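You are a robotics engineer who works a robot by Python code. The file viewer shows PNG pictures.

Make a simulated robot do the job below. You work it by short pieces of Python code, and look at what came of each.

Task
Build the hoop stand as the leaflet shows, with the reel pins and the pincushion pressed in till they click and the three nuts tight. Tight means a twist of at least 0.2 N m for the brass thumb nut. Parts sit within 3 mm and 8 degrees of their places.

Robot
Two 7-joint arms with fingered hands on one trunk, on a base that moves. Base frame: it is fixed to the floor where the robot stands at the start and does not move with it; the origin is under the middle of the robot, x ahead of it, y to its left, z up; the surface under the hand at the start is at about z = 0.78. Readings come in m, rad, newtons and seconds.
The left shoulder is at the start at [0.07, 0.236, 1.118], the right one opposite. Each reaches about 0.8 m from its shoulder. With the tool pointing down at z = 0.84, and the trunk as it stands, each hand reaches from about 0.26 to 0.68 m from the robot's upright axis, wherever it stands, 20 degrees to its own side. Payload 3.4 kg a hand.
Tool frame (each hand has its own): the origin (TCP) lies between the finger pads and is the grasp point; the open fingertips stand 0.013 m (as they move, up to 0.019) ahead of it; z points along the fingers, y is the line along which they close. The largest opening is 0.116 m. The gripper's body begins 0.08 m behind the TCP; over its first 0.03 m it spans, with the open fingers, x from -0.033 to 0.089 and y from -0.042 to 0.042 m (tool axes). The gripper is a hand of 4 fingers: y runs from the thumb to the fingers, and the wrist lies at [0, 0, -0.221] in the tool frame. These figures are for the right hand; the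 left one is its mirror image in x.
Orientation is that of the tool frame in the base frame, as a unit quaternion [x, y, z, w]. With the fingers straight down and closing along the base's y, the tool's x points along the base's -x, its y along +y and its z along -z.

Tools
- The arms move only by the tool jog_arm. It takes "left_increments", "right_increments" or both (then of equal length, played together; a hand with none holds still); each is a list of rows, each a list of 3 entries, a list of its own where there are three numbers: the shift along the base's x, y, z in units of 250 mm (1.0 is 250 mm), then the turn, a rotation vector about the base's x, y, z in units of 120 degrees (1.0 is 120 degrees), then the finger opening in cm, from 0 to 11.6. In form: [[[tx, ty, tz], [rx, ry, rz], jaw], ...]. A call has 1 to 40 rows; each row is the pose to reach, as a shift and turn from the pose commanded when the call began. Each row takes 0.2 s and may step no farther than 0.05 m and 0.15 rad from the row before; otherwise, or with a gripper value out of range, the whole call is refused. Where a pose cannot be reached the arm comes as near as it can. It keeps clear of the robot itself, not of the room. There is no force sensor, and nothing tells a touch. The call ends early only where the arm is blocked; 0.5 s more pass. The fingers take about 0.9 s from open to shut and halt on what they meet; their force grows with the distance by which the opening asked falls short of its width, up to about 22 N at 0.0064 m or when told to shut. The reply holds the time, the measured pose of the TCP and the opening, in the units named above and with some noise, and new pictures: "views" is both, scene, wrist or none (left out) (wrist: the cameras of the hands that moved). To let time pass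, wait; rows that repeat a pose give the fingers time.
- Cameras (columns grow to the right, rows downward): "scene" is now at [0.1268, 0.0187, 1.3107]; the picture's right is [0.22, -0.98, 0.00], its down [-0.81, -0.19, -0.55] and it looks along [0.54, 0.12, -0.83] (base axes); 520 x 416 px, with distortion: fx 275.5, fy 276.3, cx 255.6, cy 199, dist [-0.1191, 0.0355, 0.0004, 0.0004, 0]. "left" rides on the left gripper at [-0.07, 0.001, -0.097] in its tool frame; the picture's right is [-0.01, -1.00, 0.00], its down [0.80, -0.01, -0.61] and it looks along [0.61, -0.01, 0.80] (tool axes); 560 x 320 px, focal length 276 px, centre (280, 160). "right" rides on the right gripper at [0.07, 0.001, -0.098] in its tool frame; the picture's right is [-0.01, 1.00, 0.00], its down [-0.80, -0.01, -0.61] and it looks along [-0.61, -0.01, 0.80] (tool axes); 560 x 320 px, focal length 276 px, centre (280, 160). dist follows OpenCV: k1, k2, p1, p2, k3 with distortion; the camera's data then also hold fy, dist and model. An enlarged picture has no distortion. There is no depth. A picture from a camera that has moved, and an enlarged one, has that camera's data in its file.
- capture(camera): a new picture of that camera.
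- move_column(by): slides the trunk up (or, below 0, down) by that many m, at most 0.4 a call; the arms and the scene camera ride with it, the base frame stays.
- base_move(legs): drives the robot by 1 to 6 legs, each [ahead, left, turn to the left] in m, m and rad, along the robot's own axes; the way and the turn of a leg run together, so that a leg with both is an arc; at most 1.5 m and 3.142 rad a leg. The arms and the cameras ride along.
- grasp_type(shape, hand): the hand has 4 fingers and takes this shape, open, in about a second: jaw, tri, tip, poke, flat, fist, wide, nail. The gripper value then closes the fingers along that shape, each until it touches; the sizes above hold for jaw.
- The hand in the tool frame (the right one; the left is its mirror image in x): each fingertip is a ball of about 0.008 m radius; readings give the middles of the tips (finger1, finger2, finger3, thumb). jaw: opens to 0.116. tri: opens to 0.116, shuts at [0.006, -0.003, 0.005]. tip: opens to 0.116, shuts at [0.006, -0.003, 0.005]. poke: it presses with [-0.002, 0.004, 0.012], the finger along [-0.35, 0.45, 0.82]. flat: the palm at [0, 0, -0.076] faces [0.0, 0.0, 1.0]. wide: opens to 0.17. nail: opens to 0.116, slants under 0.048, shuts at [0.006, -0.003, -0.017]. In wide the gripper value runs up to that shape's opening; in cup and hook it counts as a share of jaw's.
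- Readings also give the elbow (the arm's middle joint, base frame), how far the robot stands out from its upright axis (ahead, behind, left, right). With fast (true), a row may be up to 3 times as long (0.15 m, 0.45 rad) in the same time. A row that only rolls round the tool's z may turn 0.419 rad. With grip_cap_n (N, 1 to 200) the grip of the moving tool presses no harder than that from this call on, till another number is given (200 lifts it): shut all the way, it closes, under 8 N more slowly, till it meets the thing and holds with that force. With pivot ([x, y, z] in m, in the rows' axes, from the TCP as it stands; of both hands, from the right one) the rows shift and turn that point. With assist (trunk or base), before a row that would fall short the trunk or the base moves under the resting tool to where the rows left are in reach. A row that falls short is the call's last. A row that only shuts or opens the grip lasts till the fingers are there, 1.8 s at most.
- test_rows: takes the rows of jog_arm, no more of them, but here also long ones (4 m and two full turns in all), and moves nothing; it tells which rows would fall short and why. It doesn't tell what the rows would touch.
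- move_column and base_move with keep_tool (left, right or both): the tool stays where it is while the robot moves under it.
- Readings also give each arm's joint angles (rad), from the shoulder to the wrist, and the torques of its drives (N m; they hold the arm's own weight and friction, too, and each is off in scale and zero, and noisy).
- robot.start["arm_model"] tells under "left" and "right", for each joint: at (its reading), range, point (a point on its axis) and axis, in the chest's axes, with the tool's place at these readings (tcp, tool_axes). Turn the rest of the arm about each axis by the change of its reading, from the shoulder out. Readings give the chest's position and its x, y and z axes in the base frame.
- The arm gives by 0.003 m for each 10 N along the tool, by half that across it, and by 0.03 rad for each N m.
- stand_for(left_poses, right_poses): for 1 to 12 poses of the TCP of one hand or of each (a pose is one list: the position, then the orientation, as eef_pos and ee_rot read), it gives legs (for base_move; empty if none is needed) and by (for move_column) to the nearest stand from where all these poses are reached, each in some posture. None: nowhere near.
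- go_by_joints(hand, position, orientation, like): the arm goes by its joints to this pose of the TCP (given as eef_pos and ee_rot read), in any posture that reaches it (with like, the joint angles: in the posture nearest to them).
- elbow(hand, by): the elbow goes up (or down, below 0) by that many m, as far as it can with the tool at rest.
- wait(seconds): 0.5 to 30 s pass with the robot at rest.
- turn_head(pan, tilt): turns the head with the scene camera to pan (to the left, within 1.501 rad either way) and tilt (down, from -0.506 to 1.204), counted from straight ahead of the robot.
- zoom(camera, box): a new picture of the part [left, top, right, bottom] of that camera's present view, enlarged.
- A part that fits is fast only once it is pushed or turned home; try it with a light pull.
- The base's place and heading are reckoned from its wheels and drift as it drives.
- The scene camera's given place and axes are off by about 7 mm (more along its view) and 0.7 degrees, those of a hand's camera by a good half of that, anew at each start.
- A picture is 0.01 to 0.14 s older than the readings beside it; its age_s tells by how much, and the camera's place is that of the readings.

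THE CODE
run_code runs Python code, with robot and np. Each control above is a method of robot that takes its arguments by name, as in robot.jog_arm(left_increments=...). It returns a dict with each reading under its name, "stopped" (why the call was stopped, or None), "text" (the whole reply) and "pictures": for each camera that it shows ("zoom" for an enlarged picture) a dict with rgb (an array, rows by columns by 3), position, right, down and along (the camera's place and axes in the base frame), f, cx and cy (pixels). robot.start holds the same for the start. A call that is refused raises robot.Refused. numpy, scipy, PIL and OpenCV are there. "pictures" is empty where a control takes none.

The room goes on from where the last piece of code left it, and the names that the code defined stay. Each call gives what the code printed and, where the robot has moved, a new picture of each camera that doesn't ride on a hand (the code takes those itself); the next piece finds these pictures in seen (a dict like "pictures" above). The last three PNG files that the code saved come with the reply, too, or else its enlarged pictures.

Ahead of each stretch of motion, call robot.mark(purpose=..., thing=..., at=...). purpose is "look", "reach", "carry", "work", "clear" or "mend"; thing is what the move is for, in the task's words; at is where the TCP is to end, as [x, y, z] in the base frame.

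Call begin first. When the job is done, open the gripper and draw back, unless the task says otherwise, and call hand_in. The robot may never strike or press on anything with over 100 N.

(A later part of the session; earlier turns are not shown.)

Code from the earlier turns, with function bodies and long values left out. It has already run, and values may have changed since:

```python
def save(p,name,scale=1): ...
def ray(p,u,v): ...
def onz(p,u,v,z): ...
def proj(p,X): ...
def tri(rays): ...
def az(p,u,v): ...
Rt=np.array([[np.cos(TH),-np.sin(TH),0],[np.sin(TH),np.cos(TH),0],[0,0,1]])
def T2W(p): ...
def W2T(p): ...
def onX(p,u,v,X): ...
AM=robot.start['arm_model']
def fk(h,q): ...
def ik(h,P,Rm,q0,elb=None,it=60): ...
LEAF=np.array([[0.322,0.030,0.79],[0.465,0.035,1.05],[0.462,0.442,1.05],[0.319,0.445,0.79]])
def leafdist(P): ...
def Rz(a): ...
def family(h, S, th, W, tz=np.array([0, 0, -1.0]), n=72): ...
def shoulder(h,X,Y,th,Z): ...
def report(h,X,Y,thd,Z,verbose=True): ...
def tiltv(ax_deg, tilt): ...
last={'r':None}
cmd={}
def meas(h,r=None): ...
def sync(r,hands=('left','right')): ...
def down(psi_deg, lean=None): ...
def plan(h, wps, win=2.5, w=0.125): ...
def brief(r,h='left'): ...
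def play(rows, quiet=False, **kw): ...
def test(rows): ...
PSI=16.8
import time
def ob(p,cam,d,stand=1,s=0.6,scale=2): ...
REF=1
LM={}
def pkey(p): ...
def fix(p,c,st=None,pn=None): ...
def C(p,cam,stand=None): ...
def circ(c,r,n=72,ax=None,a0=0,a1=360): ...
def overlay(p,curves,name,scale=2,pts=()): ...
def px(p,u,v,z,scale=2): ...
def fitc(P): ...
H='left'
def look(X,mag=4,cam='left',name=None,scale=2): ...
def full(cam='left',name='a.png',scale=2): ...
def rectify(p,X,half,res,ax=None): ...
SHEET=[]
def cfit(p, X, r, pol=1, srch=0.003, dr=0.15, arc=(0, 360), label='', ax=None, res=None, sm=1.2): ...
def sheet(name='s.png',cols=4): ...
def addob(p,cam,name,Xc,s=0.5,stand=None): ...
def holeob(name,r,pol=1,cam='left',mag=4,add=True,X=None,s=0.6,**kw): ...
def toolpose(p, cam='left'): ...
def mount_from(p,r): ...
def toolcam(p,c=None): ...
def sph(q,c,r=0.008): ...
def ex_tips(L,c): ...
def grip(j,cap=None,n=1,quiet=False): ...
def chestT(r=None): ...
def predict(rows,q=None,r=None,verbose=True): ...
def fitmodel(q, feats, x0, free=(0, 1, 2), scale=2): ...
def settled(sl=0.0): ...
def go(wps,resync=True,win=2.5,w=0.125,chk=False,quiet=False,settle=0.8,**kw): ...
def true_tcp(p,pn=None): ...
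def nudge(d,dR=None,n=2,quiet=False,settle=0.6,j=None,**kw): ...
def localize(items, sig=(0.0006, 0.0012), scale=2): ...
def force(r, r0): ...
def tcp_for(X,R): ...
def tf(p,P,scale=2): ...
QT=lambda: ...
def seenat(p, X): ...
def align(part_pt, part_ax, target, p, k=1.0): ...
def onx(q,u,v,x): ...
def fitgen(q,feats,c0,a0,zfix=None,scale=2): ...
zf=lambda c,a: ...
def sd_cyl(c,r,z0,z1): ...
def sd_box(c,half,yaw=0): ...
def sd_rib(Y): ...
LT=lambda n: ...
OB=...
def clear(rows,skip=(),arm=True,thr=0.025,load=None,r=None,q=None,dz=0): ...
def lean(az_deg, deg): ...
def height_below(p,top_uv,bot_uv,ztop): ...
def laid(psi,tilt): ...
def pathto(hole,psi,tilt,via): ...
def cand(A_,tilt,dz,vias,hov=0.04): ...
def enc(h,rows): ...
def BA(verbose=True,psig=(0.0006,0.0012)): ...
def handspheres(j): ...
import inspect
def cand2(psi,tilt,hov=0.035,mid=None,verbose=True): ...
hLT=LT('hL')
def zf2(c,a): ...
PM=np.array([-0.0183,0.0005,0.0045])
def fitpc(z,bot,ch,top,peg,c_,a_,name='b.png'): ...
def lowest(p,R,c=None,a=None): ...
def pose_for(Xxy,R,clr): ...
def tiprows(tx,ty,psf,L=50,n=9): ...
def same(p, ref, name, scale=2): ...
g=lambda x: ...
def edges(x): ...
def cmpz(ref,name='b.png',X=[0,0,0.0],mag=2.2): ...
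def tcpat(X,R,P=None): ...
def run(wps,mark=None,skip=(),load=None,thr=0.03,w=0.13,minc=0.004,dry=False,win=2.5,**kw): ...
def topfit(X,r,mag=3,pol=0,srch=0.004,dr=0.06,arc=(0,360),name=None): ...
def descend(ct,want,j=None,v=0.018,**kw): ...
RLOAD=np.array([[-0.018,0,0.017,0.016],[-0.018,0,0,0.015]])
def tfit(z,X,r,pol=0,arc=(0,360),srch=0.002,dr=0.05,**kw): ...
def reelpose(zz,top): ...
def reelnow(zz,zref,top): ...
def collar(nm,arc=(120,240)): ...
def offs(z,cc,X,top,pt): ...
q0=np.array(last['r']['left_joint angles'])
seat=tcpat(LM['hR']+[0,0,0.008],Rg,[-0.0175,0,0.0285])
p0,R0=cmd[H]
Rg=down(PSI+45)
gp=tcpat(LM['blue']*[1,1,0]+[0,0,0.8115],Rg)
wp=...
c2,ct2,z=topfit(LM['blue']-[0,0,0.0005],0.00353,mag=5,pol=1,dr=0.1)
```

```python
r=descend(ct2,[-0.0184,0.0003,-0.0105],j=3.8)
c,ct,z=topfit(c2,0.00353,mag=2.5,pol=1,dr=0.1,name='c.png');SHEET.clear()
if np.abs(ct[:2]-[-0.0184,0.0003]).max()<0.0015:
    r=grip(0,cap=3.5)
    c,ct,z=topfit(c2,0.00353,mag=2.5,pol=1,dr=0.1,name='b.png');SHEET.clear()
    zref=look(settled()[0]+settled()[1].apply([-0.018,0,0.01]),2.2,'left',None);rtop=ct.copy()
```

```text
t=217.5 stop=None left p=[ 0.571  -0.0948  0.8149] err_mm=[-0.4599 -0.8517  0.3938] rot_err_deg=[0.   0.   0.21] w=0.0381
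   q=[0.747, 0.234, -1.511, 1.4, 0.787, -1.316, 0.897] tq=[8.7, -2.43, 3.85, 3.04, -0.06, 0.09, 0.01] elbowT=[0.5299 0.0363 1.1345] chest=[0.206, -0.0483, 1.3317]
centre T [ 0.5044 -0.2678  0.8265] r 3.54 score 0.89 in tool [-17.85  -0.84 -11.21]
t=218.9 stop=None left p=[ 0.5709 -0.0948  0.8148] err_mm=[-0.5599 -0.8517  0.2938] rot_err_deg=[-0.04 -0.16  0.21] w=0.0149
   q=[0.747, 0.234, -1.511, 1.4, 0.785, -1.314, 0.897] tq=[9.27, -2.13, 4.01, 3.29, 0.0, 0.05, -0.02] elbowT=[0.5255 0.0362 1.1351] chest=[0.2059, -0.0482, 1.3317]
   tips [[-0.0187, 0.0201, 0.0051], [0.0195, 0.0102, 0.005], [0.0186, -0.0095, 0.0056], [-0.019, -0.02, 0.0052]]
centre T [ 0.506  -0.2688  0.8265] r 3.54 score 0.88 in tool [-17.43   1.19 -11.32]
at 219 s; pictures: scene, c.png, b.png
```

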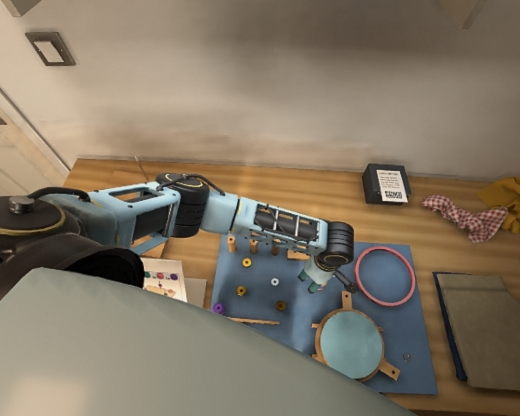

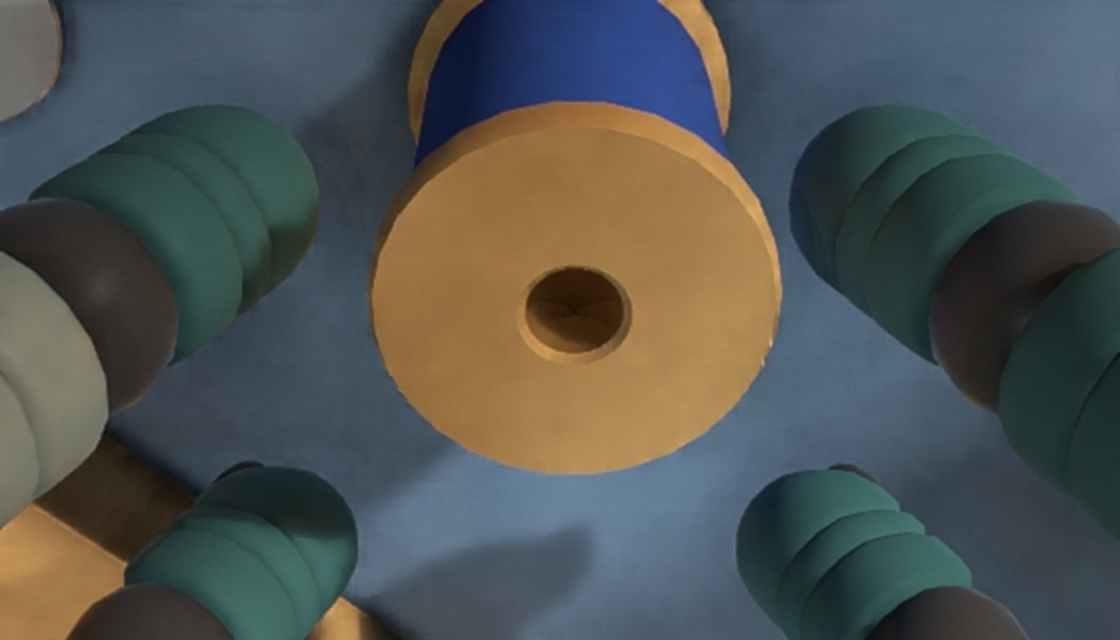

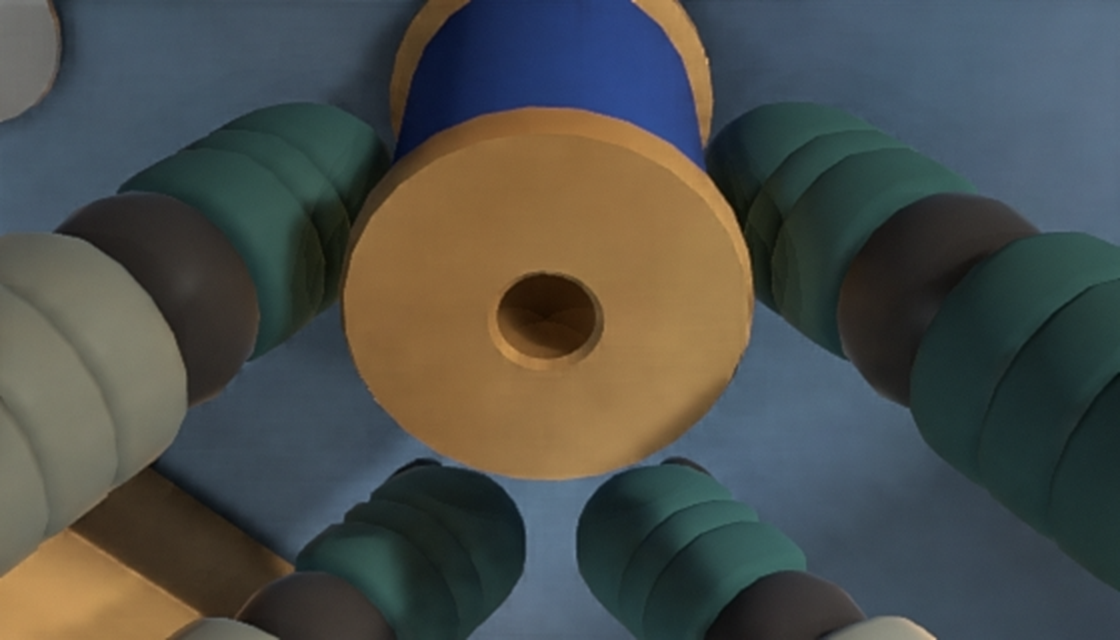

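```python
del OB['blue']
p0,R0=cmd[H];Rh=down(PSI+82);rbot=rtop+[0,0,0.0397]
seat=tcpat(LM['hR']+[0,0,0.008],Rh,rbot)
wp=[dict(p=p0+[0,0,0.05],v=0.02),dict(p=T2W([0.575,-0.12,0.925]),v=0.04),dict(p=T2W([0.615,0.10,0.975]),R=down(PSI+70),v=0.04),dict(p=T2W([0.595,0.24,0.972]),R=Rh,v=0.04),dict(p=seat+[0,0,0.047+0.045],v=0.03),dict(p=seat+[0,0,0.047+0.014],v=0.015)]
rows,qe=run(wp,load=RLOAD,mark=('carry','blue reel',seat))
zz=look(settled()[0]+settled()[1].apply([-0.018,0,0.01]),2.2,'left','b.png');rb_,ax=reelnow(zz,zref,rtop)
z,cc=collar('hR');sheet('a.png')
o=offs(z,cc,LM['hR']+[0,0,0.008],LM['hR']+[0,0,0.0553],rb_)
```

```text
23 rows; mat -1mm(load,0), table 5mm(load,0), pinR 9mm(load,22), holder 26mm(f11,0), rodR 28mm(load,16)
   ik err 0.0 joint margin 0.27 end q [ 0.62  1.86 -1.62  1.88  1.53 -0.57  0.33] elbow [0.4287 0.3367 1.3734]
t=224.8 stop=None left p=[0.4792 0.4456 0.8953] err_mm=[ 0.4036 -0.4791 -0.7914] rot_err_deg=[ 0.16  0.01 -0.2 ] w=0.0134
   q=[0.639, 1.871, -1.635, 1.904, 1.496, -0.576, 0.358] tq=[1.03, 9.4, 3.4, -0.1, -0.05, 0.01, 0.02] elbowT=[0.4288 0.3383 1.3735] chest=[0.2049, -0.0451, 1.3303]
axis [-0.0011  0.0019  1.    ] bottom [-17.3763   1.3977  29.1795]
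pose error mm/mrad [ 0.79  0.31  0.06  0.24 -0.58 -0.18] res [-0.4  0.1]
offset mm (world) [-0.66 -0.74 12.73] (tool) [ -0.6   -0.71 -12.74] axis [ 0.006   0.0022 -1.    ]
at 225 s; pictures: scene, b.png, c.png, a.png
```

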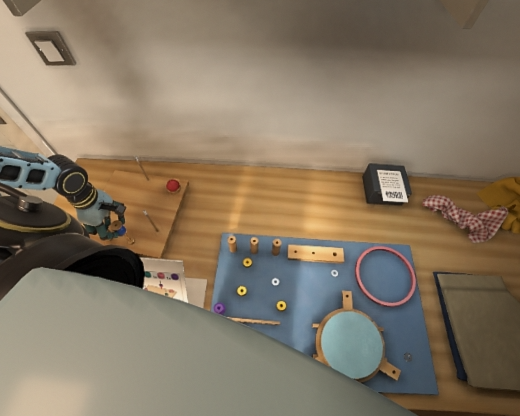

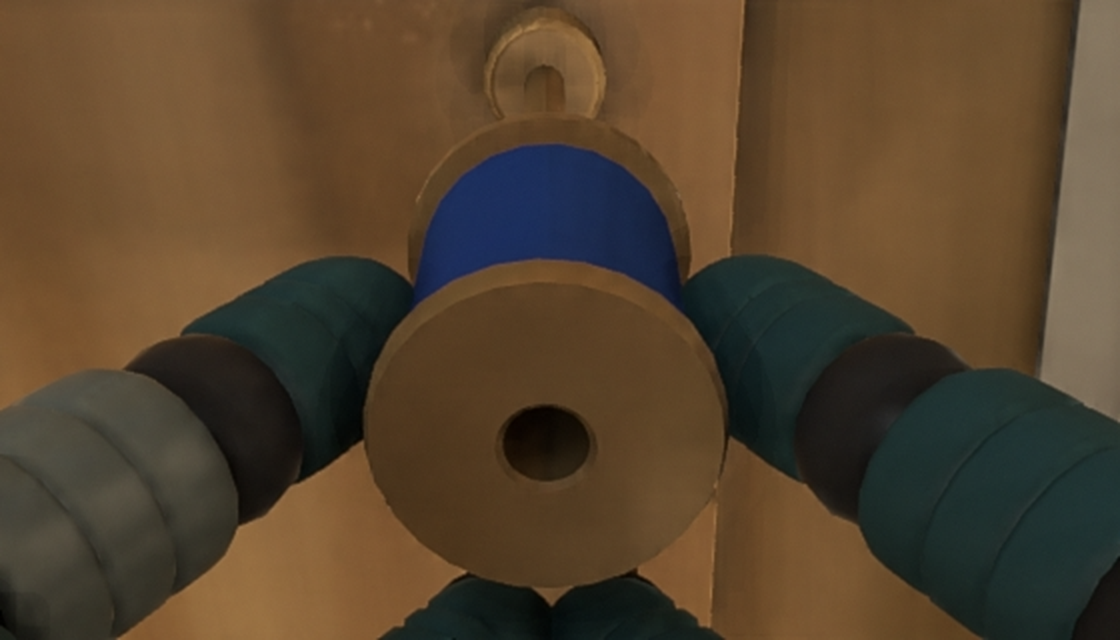

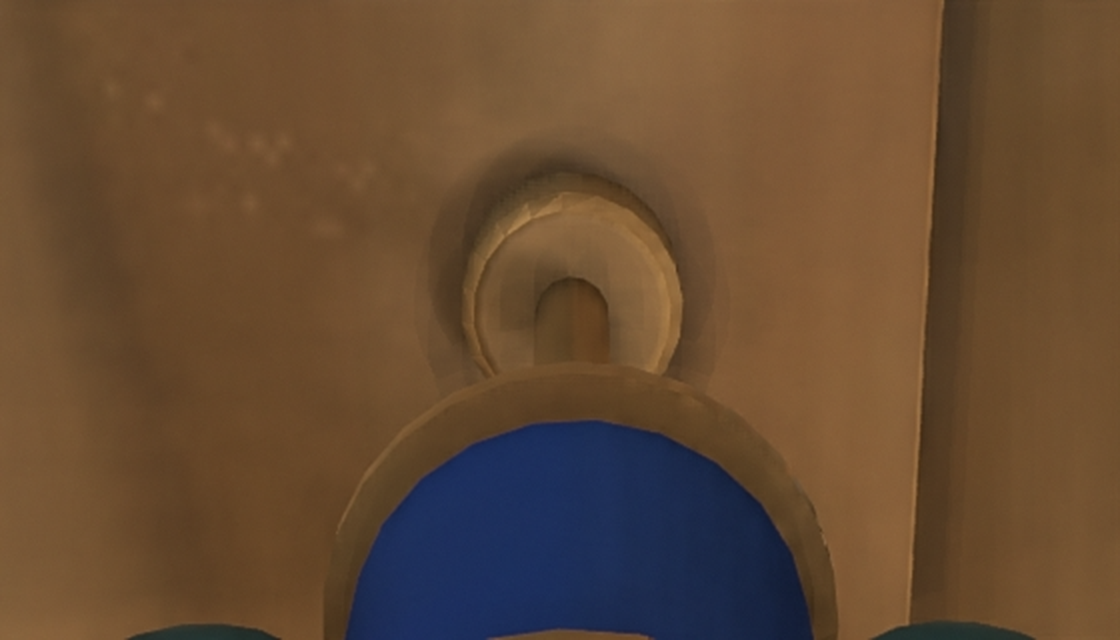

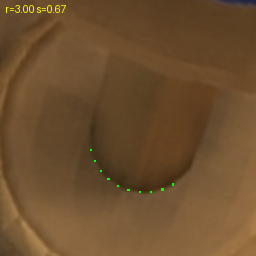

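```python
r_free=last['r'];p0,R0=cmd[H];dl=np.r_[-o[:2]*0.8,0]
r=play({H:[(p0+dl+[0,0,-h],R0,0) for h in (0.005,0.011,0.017,0.026)]});time.sleep(0.4)
zz=look(settled()[0]+settled()[1].apply([-0.018,0,0.01]),2.2,'left','b.png');rb2,ax2=reelnow(zz,zref,rtop);print(force(r,r_free))
if np.linalg.norm(rb2-rb_)<0.002:
    p0,R0=cmd[H];dl=R0.apply(np.r_[(rb2-rb_)[:2],0]);dz=LM['hR'][2]+0.008+rbot[2]+0.0007-p0[2]
    r=play({H:[(p0+dl+[0,0,dz*k],R0,0) for k in (0.25,0.55,0.85,1.0)]});time.sleep(0.3);print(force(r,r_free))
    robot.mark(purpose='clear',thing='blue reel',at=[float(x) for x in cmd[H][0]+[0,0,0.06]])
    r=grip(4.0);time.sleep(0.3)
    zz=look(settled()[0]+settled()[1].apply([-0.018,0,0.01]),2.2,'left','a.png')
    zs=look(LM['hR']+[0,0,0.04],6,'scene','c.png')
```

```text
t=226.1 stop=None left p=[0.4782 0.4467 0.871 ] err_mm=[-1.1269  0.0286  0.9086] rot_err_deg=[ 0.16  0.01 -0.2 ] w=0.0132
   q=[0.616, 1.794, -1.665, 1.833, 1.475, -0.525, 0.377] tq=[1.35, 8.73, 2.96, -0.38, -0.07, -0.1, 0.03] elbowT=[0.4396 0.336  1.3568] chest=[0.205, -0.0451, 1.3303]
axis [-0.06    0.0383  0.9975] bottom [-18.4973   2.1279  29.0769]
[-1.0108 -0.5519  3.5876]
t=227.3 stop=None left p=[0.4802 0.4452 0.8365] err_mm=[-0.02   -0.4753  0.7086] rot_err_deg=[ 0.07  0.09 -0.2 ] w=0.0132
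   q=[0.586, 1.677, -1.691, 1.73, 1.45, -0.469, 0.41] tq=[1.88, 8.87, 2.8, -0.19, -0.01, 0.17, 0.01] elbowT=[0.4558 0.331  1.3305] chest=[0.205, -0.045, 1.3303]
[-0.8645 -0.124   2.2501]
t=228.5 stop=None left p=[0.4804 0.4451 0.8366] err_mm=[ 0.18   -0.5753  0.8086] rot_err_deg=[ 0.16  0.01 -0.2 ] w=0.0398
   q=[0.586, 1.679, -1.691, 1.73, 1.449, -0.468, 0.412] tq=[1.98, 9.49, 2.76, -0.3, 0.01, 0.02, -0.03] elbowT=[0.4558 0.331  1.3305] chest=[0.205, -0.0451, 1.3303]
   tips [[-0.0192, 0.0277, 0.0051], [0.0189, 0.0281, 0.0044], [0.0193, -0.0274, 0.0038], [-0.0195, -0.0284, 0.0052]]
at 229 s; pictures: scene, b.png, a.png, c.png
```

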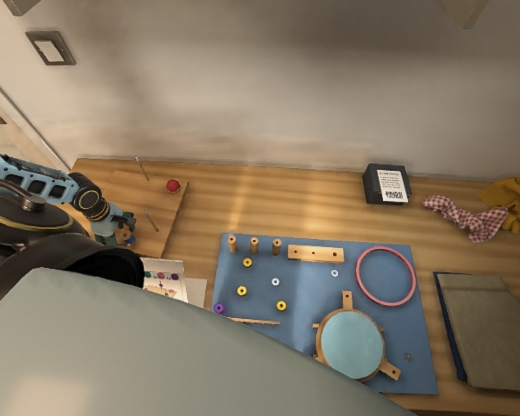

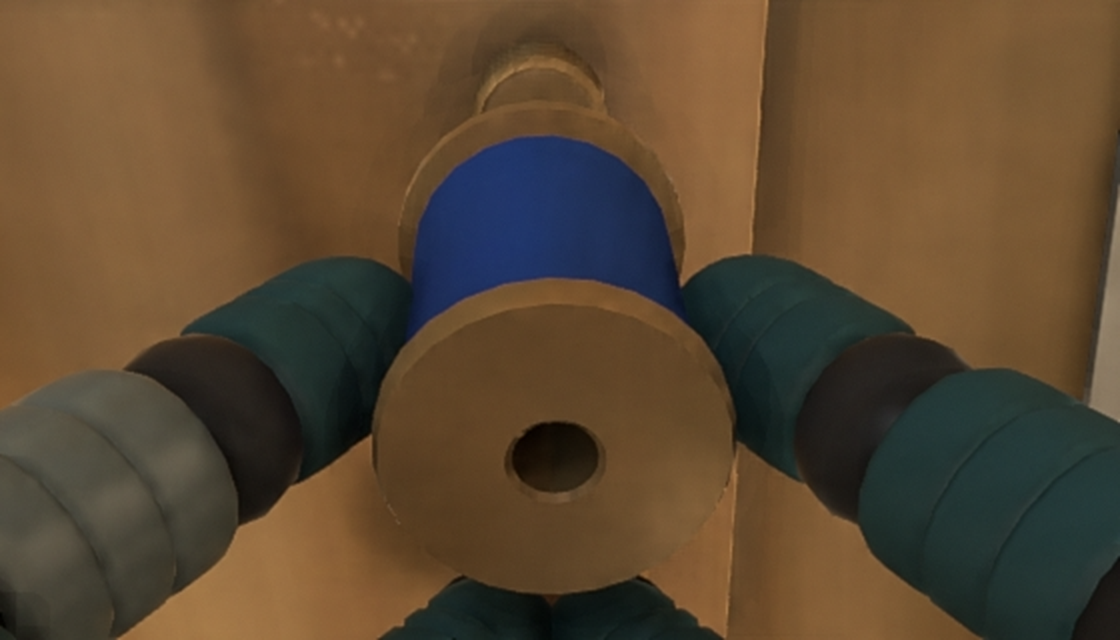

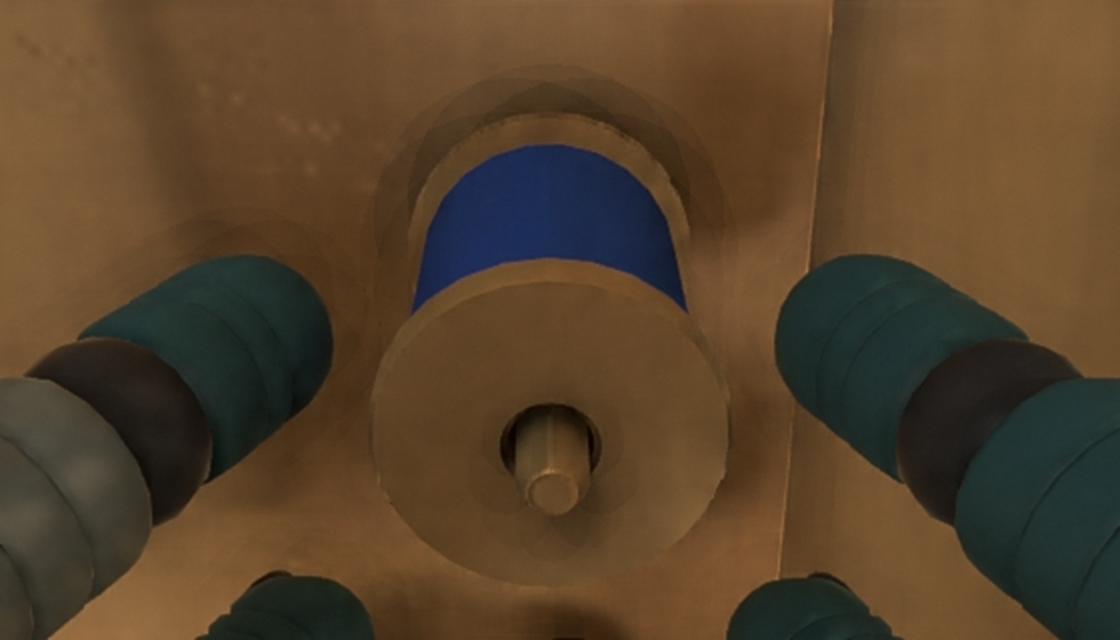

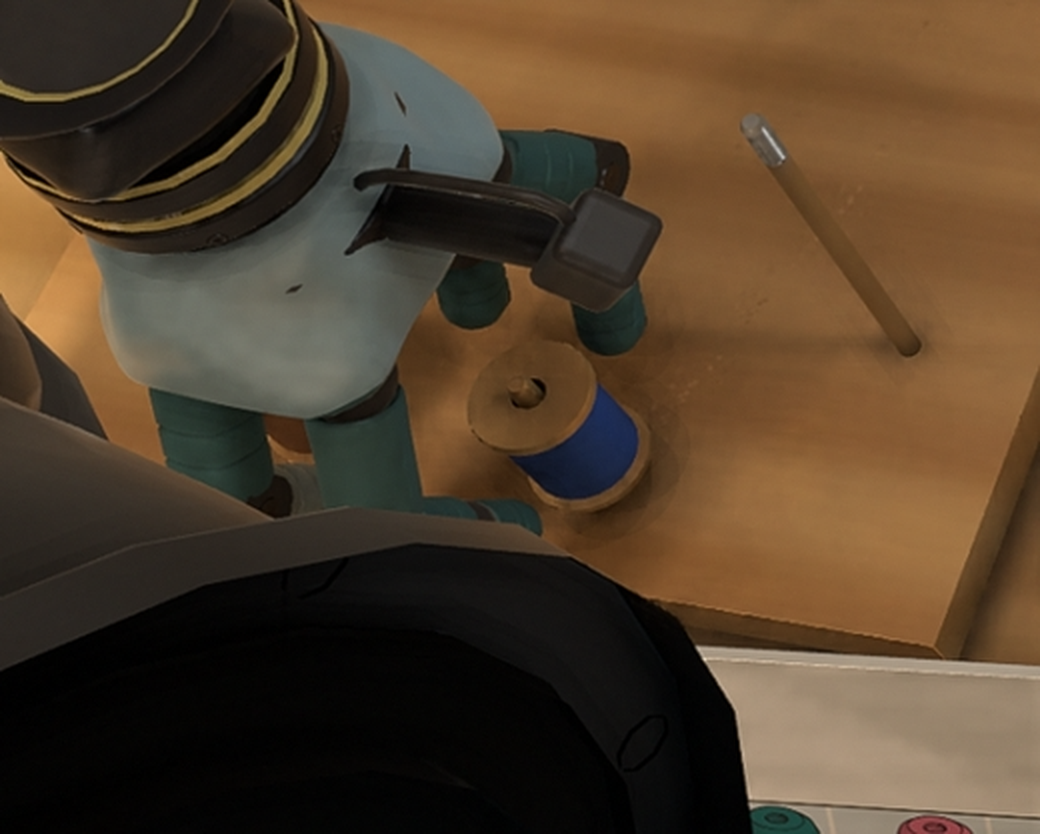

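```python
hRT=LT('hR');OB['reelR']=sd_cyl(hRT[:2],0.015,0.806,0.847)
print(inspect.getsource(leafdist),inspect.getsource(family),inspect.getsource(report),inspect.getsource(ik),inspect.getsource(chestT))
print(AM['left']['range'])
p=robot.start['pictures']['scene'] if 'scene' in robot.start['pictures'] else None
save(p,'a.png',2)
```

```text
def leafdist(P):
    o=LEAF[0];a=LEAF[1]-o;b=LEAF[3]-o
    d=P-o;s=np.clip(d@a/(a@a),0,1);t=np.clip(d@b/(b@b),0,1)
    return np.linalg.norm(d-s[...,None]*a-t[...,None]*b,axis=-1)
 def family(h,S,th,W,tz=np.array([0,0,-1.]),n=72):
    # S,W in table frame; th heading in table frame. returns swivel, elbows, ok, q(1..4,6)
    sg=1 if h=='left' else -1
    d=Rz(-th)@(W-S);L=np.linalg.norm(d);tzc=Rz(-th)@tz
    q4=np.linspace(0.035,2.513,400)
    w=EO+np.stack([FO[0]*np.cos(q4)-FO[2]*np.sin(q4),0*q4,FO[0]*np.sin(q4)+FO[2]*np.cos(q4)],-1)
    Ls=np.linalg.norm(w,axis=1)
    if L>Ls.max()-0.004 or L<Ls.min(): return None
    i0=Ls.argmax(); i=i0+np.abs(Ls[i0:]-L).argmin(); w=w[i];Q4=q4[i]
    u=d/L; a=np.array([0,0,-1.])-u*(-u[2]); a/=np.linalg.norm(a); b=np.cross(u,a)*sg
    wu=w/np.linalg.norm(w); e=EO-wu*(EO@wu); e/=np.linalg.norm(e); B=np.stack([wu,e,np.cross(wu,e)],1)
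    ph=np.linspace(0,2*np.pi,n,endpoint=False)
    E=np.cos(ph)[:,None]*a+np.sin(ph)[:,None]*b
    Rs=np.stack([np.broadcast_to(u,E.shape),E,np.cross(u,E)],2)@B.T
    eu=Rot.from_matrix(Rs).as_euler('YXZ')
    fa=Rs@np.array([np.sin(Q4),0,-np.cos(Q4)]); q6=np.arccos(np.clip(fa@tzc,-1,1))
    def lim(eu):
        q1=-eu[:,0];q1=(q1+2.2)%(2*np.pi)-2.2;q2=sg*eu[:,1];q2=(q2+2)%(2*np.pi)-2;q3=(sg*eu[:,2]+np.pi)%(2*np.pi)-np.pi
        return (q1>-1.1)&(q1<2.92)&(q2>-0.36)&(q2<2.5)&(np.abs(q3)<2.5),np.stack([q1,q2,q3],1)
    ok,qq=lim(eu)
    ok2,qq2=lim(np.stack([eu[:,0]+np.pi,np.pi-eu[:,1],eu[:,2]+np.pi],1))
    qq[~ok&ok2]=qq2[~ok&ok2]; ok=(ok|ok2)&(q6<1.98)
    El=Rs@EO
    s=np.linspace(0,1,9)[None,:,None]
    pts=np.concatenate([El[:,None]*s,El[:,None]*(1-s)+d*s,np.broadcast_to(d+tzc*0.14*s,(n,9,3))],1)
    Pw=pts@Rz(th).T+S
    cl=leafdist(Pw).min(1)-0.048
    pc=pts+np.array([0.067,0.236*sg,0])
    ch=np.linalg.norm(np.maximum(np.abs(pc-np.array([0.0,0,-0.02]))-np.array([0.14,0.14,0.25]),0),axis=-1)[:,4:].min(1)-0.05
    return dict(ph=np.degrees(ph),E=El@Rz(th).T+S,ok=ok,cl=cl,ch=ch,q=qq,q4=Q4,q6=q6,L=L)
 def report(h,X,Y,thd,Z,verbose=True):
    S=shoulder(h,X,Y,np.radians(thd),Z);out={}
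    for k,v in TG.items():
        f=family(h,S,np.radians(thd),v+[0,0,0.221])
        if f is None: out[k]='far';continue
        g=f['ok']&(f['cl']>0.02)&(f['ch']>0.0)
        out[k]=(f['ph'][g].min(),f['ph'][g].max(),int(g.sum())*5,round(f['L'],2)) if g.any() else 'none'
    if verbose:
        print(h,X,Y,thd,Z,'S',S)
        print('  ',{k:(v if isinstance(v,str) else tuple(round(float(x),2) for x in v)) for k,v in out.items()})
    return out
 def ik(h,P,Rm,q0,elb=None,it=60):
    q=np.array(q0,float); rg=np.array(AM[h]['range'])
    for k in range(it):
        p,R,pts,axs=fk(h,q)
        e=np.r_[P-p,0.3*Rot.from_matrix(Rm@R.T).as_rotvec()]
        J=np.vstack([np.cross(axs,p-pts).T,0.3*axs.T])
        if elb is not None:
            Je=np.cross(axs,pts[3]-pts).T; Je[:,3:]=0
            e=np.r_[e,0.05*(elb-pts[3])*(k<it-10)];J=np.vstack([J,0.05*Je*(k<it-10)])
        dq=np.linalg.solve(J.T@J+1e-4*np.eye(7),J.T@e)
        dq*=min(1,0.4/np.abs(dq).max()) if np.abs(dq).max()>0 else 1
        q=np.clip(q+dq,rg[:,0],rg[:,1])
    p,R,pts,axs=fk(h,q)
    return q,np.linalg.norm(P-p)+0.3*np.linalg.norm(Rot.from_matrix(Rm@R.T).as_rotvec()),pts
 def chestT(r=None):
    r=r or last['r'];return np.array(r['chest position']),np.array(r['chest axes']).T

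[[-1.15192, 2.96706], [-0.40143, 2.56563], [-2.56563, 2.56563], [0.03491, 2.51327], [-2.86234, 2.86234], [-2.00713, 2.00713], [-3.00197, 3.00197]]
at 229 s; pictures: a.png
```

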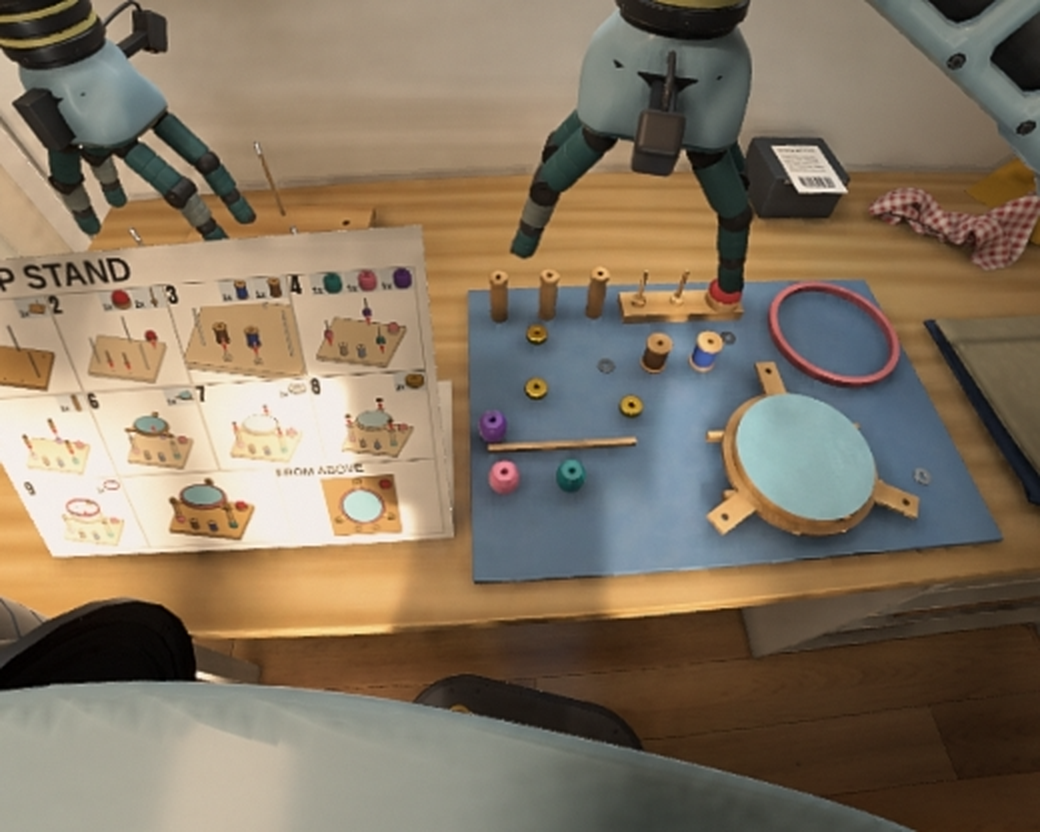

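```python
print(LEAF)
Cs0=C(p,'scene')
try:
    for nm,uv in dict(purple=(491,419),pink=(503,470),teal=(571,468)).items(): print(nm,W2T(px(Cs0,*uv,0.817)))
    for nm,uv in dict(s1=(489,447),s2=(636,441)).items(): print(nm,W2T(px(Cs0,*uv,0.795)))
    print(W2T(px(Cs0,537,386,0.801)),LT('nut2'))
except Exception as e: print(e)
cp,cR=chestT();th=np.arctan2(cR[1,0],cR[0,0])-np.radians(PSI)
S0=W2T(cp+cR@[0.067,0.236,0]);print(S0,np.degrees(th))
def fam(X,az_,L,dz,ps=None,P=PM,S=None,th_=None):
    R=down(PSI+(90 if ps is None else ps),lean(az_,L));p=tcpat(T2W(X),R,P);tz=R.apply([0,0,1])@Rt
    f=family('left',(S0 if S is None else S)+[0,0,dz],th if th_ is None else th_,W2T(p)-0.221*tz,tz)
    if f is None: return 'far'
    g=f['ok']&(f['ch']>0)
    if not g.any(): return 'none'
    i=np.where(g,f['cl'],-1).argmax();gg=g&(f['cl']>0.02)
    return f"L={f['L']:.2f} best cl {f['cl'][i]*1000:.0f} ph {f['ph'][gg].min() if gg.any() else 0:.0f}-{f['ph'][gg].max() if gg.any() else 0:.0f} E={f['E'][i].round(2)} q={f['q'][i].round(2)}"
FARM=np.array([0.019,0.0005,0.0045])
for nm,X in dict(purple=(0.4236,-0.0125,0.803),pink=(0.363,-0.02,0.803),teal=(0.36,-0.088,0.803)).items():
    for dz in (0,0.09):
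        for L in (0,12):
            print(nm,dz,L,fam(X,-90,L,dz,90))
```

```text
[[0.322 0.03  0.79 ]
 [0.465 0.035 1.05 ]
 [0.462 0.442 1.05 ]
 [0.319 0.445 0.79 ]]
purple [ 0.4253 -0.01    0.817 ]
pink [ 0.3654 -0.0193  0.817 ]
teal [ 0.3631 -0.0872  0.817 ]
s1 [ 0.404  -0.0062  0.795 ]
s2 [ 0.4006 -0.1648  0.795 ]
[ 0.475  -0.0639  0.801 ] [ 0.4731 -0.064   0.8006]
[0.3433 0.0834 1.3302] -24.888775692744446
purple 0 0 L=0.32 best cl -20 ph 0-0 E=[0.22 0.21 1.12] q=[-0.78  0.24 -0.24]
purple 0 12 L=0.34 best cl 10 ph 0-0 E=[0.28 0.22 1.1 ] q=[-0.55  0.41 -0.51]
purple 0.09 0 L=0.41 best cl -20 ph 0-0 E=[0.24 0.19 1.19] q=[-0.65  0.21 -0.27]
purple 0.09 12 L=0.42 best cl 10 ph 0-0 E=[0.28 0.18 1.17] q=[-0.48  0.29 -0.5 ]
pink 0 0 none
pink 0 12 none
pink 0.09 0 L=0.40 best cl -12 ph 0-0 E=[0.31 0.24 1.2 ] q=[-0.51  0.57 -0.76]
pink 0.09 12 L=0.41 best cl 5 ph 0-0 E=[0.32 0.21 1.18] q=[-0.36  0.5  -0.9 ]
teal 0 0 none
teal 0 12 none
teal 0.09 0 L=0.42 best cl 54 ph 0-355 E=[0.33 0.2  1.17] q=[-0.3   0.46 -0.96]
teal 0.09 12 L=0.44 best cl 73 ph 0-355 E=[0.34 0.16 1.16] q=[-0.2   0.33 -1.02]
at 229 s; pictures: none, as the robot has not moved
```

```python
OB['stick']=sd_box(np.array([0.4023,-0.0855,0.791]),np.array([0.005,0.08,0.005]),np.radians(-1.2))
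BE=dict(purple=(0.4245,-0.011),pink=(0.365,-0.0193),teal=(0.363,-0.0872))
for k,v in BE.items(): OB[k]=sd_cyl(v,0.015,0.7865,0.8165)
def Rl(ps,L): return down(PSI+ps,lean(ps-180,L))
qg=np.array([-0.1,0.4,-1.1,2.0,0.5,-1.2,1.5])
def solve(p,R,q,dz=0,elb=None):
    cp,cR=chestT();cp=cp+[0,0,dz];return ik('left',cR.T@(p-cp),cR.T@R.as_matrix(),q,None if elb is None else cR.T@(T2W(elb)-cp),it=80)[0]
for nm,pss in dict(teal=(80,),pink=(70,90),purple=(65,85)).items():
    for ps in pss:
        for L in (20,28):
            R=Rl(ps,L);gp=tcpat(T2W([*BE[nm],0.8025]),R);print(nm,ps,L,end=' ')
            q=solve(gp,R,qg,0.09,[0.42,0.15,1.2])
            clear([(gp-R.apply([0,0,h]),R,4.0) for h in (0.05,0.025,0)]+[(gp,R,0)],q=q,dz=0.09,skip=(nm,'table'),thr=0.03)
```

```text
teal 80 20 4 rows; stick 2mm(f-11,2), mat 8mm(f-1-1,2), pink 9mm(f1-1,3)
   ik err 0.0 joint margin 0.31 end q [ 0.19  0.34 -1.49  1.51  0.27 -1.54  1.66] elbow [0.4177 0.1178 1.1586]
teal 80 28 4 rows; stick 2mm(f-11,2), mat 8mm(f-1-1,2), pink 12mm(f1-1,3)
   ik err 0.0 joint margin 0.19 end q [ 0.2   0.22 -1.48  1.36  0.28 -1.66  1.64] elbow [0.408  0.0866 1.1537]
pink 70 20 4 rows; leaf 2mm(f1-1,2), purple 3mm(f11,2), stick 3mm(f-11,2), mat 8mm(f-1-1,2), foot 26mm(f1-1,2), teal 30mm(f-11,3)
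   ik err 0.0 joint margin 0.37 end q [ 0.19  0.55 -1.6   1.67  0.2  -1.48  1.59] elbow [0.4345 0.1702 1.177 ]
pink 70 28 4 rows; stick 3mm(f-11,2), purple 4mm(f11,2), leaf 4mm(f1-1,2), mat 8mm(f-1-1,2), teal 25mm(f-11,3)
   ik err 0.0 joint margin 0.23 end q [ 0.18  0.44 -1.59  1.56  0.21 -1.62  1.59] elbow [0.4236 0.1433 1.1652]
pink 90 20 4 rows; stick 2mm(f-11,2), purple 6mm(f-11,2), leaf 7mm(f1-1,2), mat 8mm(f-1-1,2), foot 29mm(f1-1,2)
   ik err 0.0 joint margin 0.39 end q [ 0.18  0.56 -1.52  1.66  0.32 -1.46  1.84] elbow [0.4342 0.1726 1.1778]
pink 90 28 4 rows; stick 1mm(f-11,2), purple 7mm(f-11,2), mat 8mm(f-1-1,2), leaf 9mm(f1-1,2)
   ik err 0.0 joint margin 0.25 end q [ 0.18  0.45 -1.5   1.55  0.36 -1.6   1.81] elbow [0.426  0.1455 1.1665]
purple 65 20 4 rows; stick 0mm(f-1-1,2), leaf 4mm(f1-1,1), pink 5mm(f-1-1,2), mat 8mm(f-1-1,2), nut2 23mm(f-11,2), foot 24mm(f1-1,2)
   ik err 0.0 joint margin 0.42 end q [ 0.14  0.62 -1.41  1.67  0.18 -1.43  1.34] elbow [0.4358 0.189  1.1852]
purple 65 28 4 rows; stick 0mm(f-1-1,2), pink 2mm(f-1-1,2), mat 8mm(f-1-1,2), leaf 10mm(f1-1,1), nut2 21mm(f-11,2), foot 29mm(f1-1,2)
   ik err 0.0 joint margin 0.27 end q [ 0.17  0.51 -1.44  1.58  0.15 -1.58  1.36] elbow [0.4307 0.162  1.1728]
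purple 85 20 4 rows; stick -1mm(f-1-1,2), pink 0mm(f-1-1,2), mat 8mm(f-1-1,2), leaf 8mm(fore,3), foot 25mm(f1-1,2), nut2 28mm(f-11,2)
   ik err 0.0 joint margin 0.4 end q [ 0.13  0.61 -1.33  1.65  0.3  -1.45  1.57] elbow [0.4332 0.187  1.1833]
purple 85 28 4 rows; stick -2mm(f-1-1,2), pink -1mm(f-1-1,2), mat 8mm(f-1-1,2), leaf 13mm(fore,2), nut2 25mm(f-11,2), foot 30mm(f1-1,2)
   ik err 0.0 joint margin 0.26 end q [ 0.16  0.5  -1.34  1.54  0.3  -1.59  1.57] elbow [0.4298 0.1582 1.1713]
at 229 s; pictures: none, as the robot has not moved
```

```python
robot.mark(purpose='clear',thing='blue reel',at=[float(x) for x in cmd[H][0]+[0,0,0.09]])
r=robot.move_column(by=0.09);sync(r);print(r['stopped'],r['chest position'],r['trunk travel left (down, up)'],r['left_eef_pos'])
p0,R0=cmd[H]
Rg=Rl(88,20);gp=tcpat(T2W([*BE['teal'],0.8025]),Rg)
wp=[dict(p=p0+[0,0,0.03],v=0.03),dict(p=T2W([0.60,0.10,0.96]),v=0.045),dict(p=T2W([0.53,-0.10,0.93]),R=Rl(85,12),v=0.045),dict(p=gp-Rg.apply([0,0,0.085]),R=Rg,v=0.04,j=4.4),dict(p=gp-Rg.apply([0,0,0.055]),v=0.025)]
rows,qe=run(wp,dry=True,thr=0.05)
```

```text
None [0.206, -0.0461, 1.4218] [-0.929, 0.011] [0.4796, 0.4445, 0.9244]
18 rows; rodR 28mm(f-11,3), teal 34mm(f-11,17)
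   ik err 0.0 joint margin 0.37 end q [ 0.51  0.34 -1.77  1.68  0.61 -1.59  2.01] elbow [0.4844 0.088  1.1862]
every row is in reach
at 230 s; pictures: scene
```

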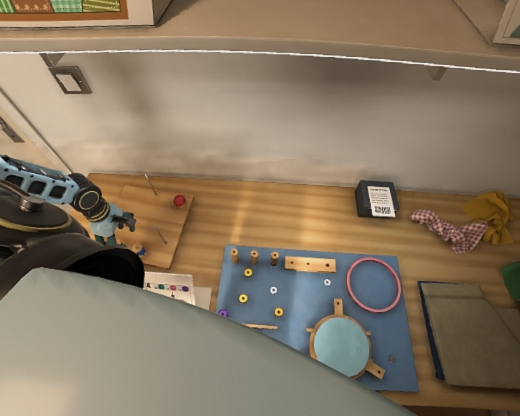

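```python
rows,qe=run(wp,mark=('reach','teal bead',gp),thr=0.05)
pf=full('left','a.png')
z=look(T2W([0.375,-0.05,0.81]),1.8,'left','c.png')
for k,v in BE.items(): print(k,seenat(z,T2W([*v,0.8165])))
```

```text
18 rows; rodR 28mm(f-11,3), teal 34mm(f-11,17)
   ik err 0.0 joint margin 0.37 end q [ 0.51  0.34 -1.77  1.68  0.61 -1.59  2.01] elbow [0.4844 0.088  1.1862]
t=234.5 stop=None left p=[0.3735 0.0158 0.8681] err_mm=[ 0.4672 -2.4634  3.4293] rot_err_deg=[-0.19 -0.1   0.13] w=0.043
   q=[0.513, 0.344, -1.777, 1.693, 0.607, -1.593, 2.026] tq=[4.6, -1.15, 2.5, 4.22, 0.1, -0.14, -0.02] elbowT=[0.4864 0.087  1.1868] chest=[0.2047, -0.0471, 1.422]
purple [349.085  466.5482]
pink [620.1581 440.7911]
teal [618.7565 187.3081]
at 234 s; pictures: scene, a.png, c.png
```

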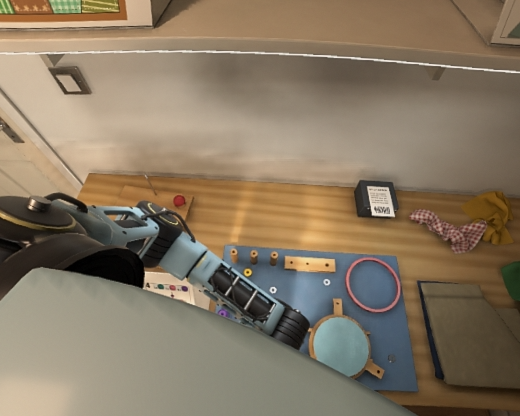

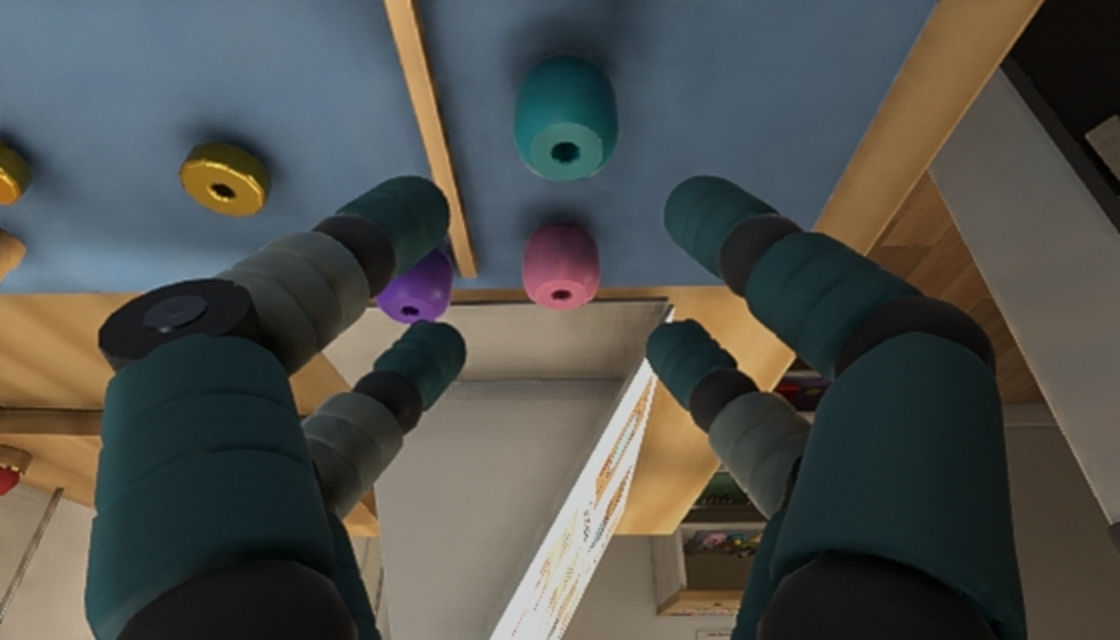

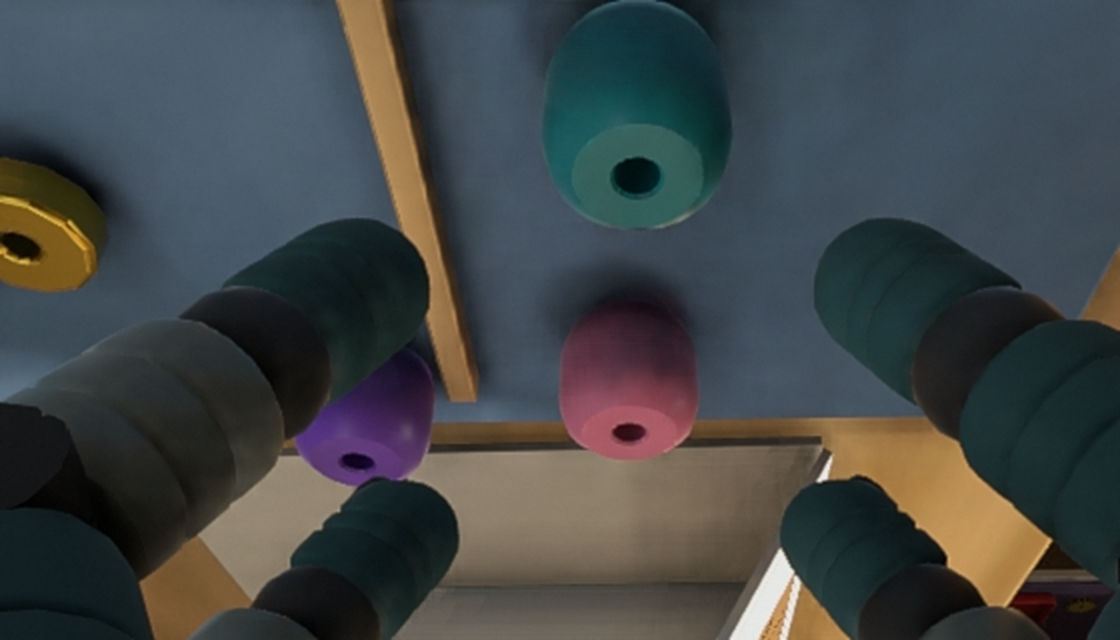

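```python
print(settled()[0]-cmd[H][0])
Cz=C(z,'left',REF);Cf=C(pf,'left',REF)
for k,uv,uv0 in (('teal',(637,177),(571,468)),('pink',(629,432),(503,470)),('purple',(357,461),(491,419))):
    r1=ray(Cz,(uv[0]+.5)/2-.5,(uv[1]+.5)/2-.5);r2=ray(Cs0,(uv0[0]+.5)/2-.5,(uv0[1]+.5)/2-.5)
    print(k,W2T(px(Cz,*uv,0.8165)).round(4),tri([r1,r2]) if False else '')
zt=look(T2W([0.361,-0.0875,0.803]),3,'left','b.png')
Ct=C(zt,'left',REF);Xt=px(Cz,637,177,0.8165)
overlay(Ct,[circ(Xt,0.0095),circ(Xt-[0,0,0.015],0.015),circ(Xt-[0,0,0.030],0.0095),circ(Xt,0.0035)],'b.png')
# stick end corners and leaflet edge
zk=look(T2W([0.402,-0.01,0.792]),6,'left','c.png');Ck=C(zk,'left',REF)
overlay(Ck,[T2W(np.array([x,y,zz])) [None] for x in (0.397,0.407) for y in (-0.005,) for zz in (0.7865,0.7915,0.7965)],'c.png')
ed=np.linspace(0,1,30)[:,None]*(LEAF[1]-LEAF[0])+LEAF[0]
overlay(Cf,[np.array([T2W(e) for e in ed])],'a.png')
```

```text
[-0.0001 -0.0022  0.0031]
teal [ 0.3602 -0.0891  0.8165] 
pink [ 0.3631 -0.0225  0.8165] 
purple [ 0.4222 -0.0131  0.8165]
at 234 s; pictures: b.png, c.png, a.png
```

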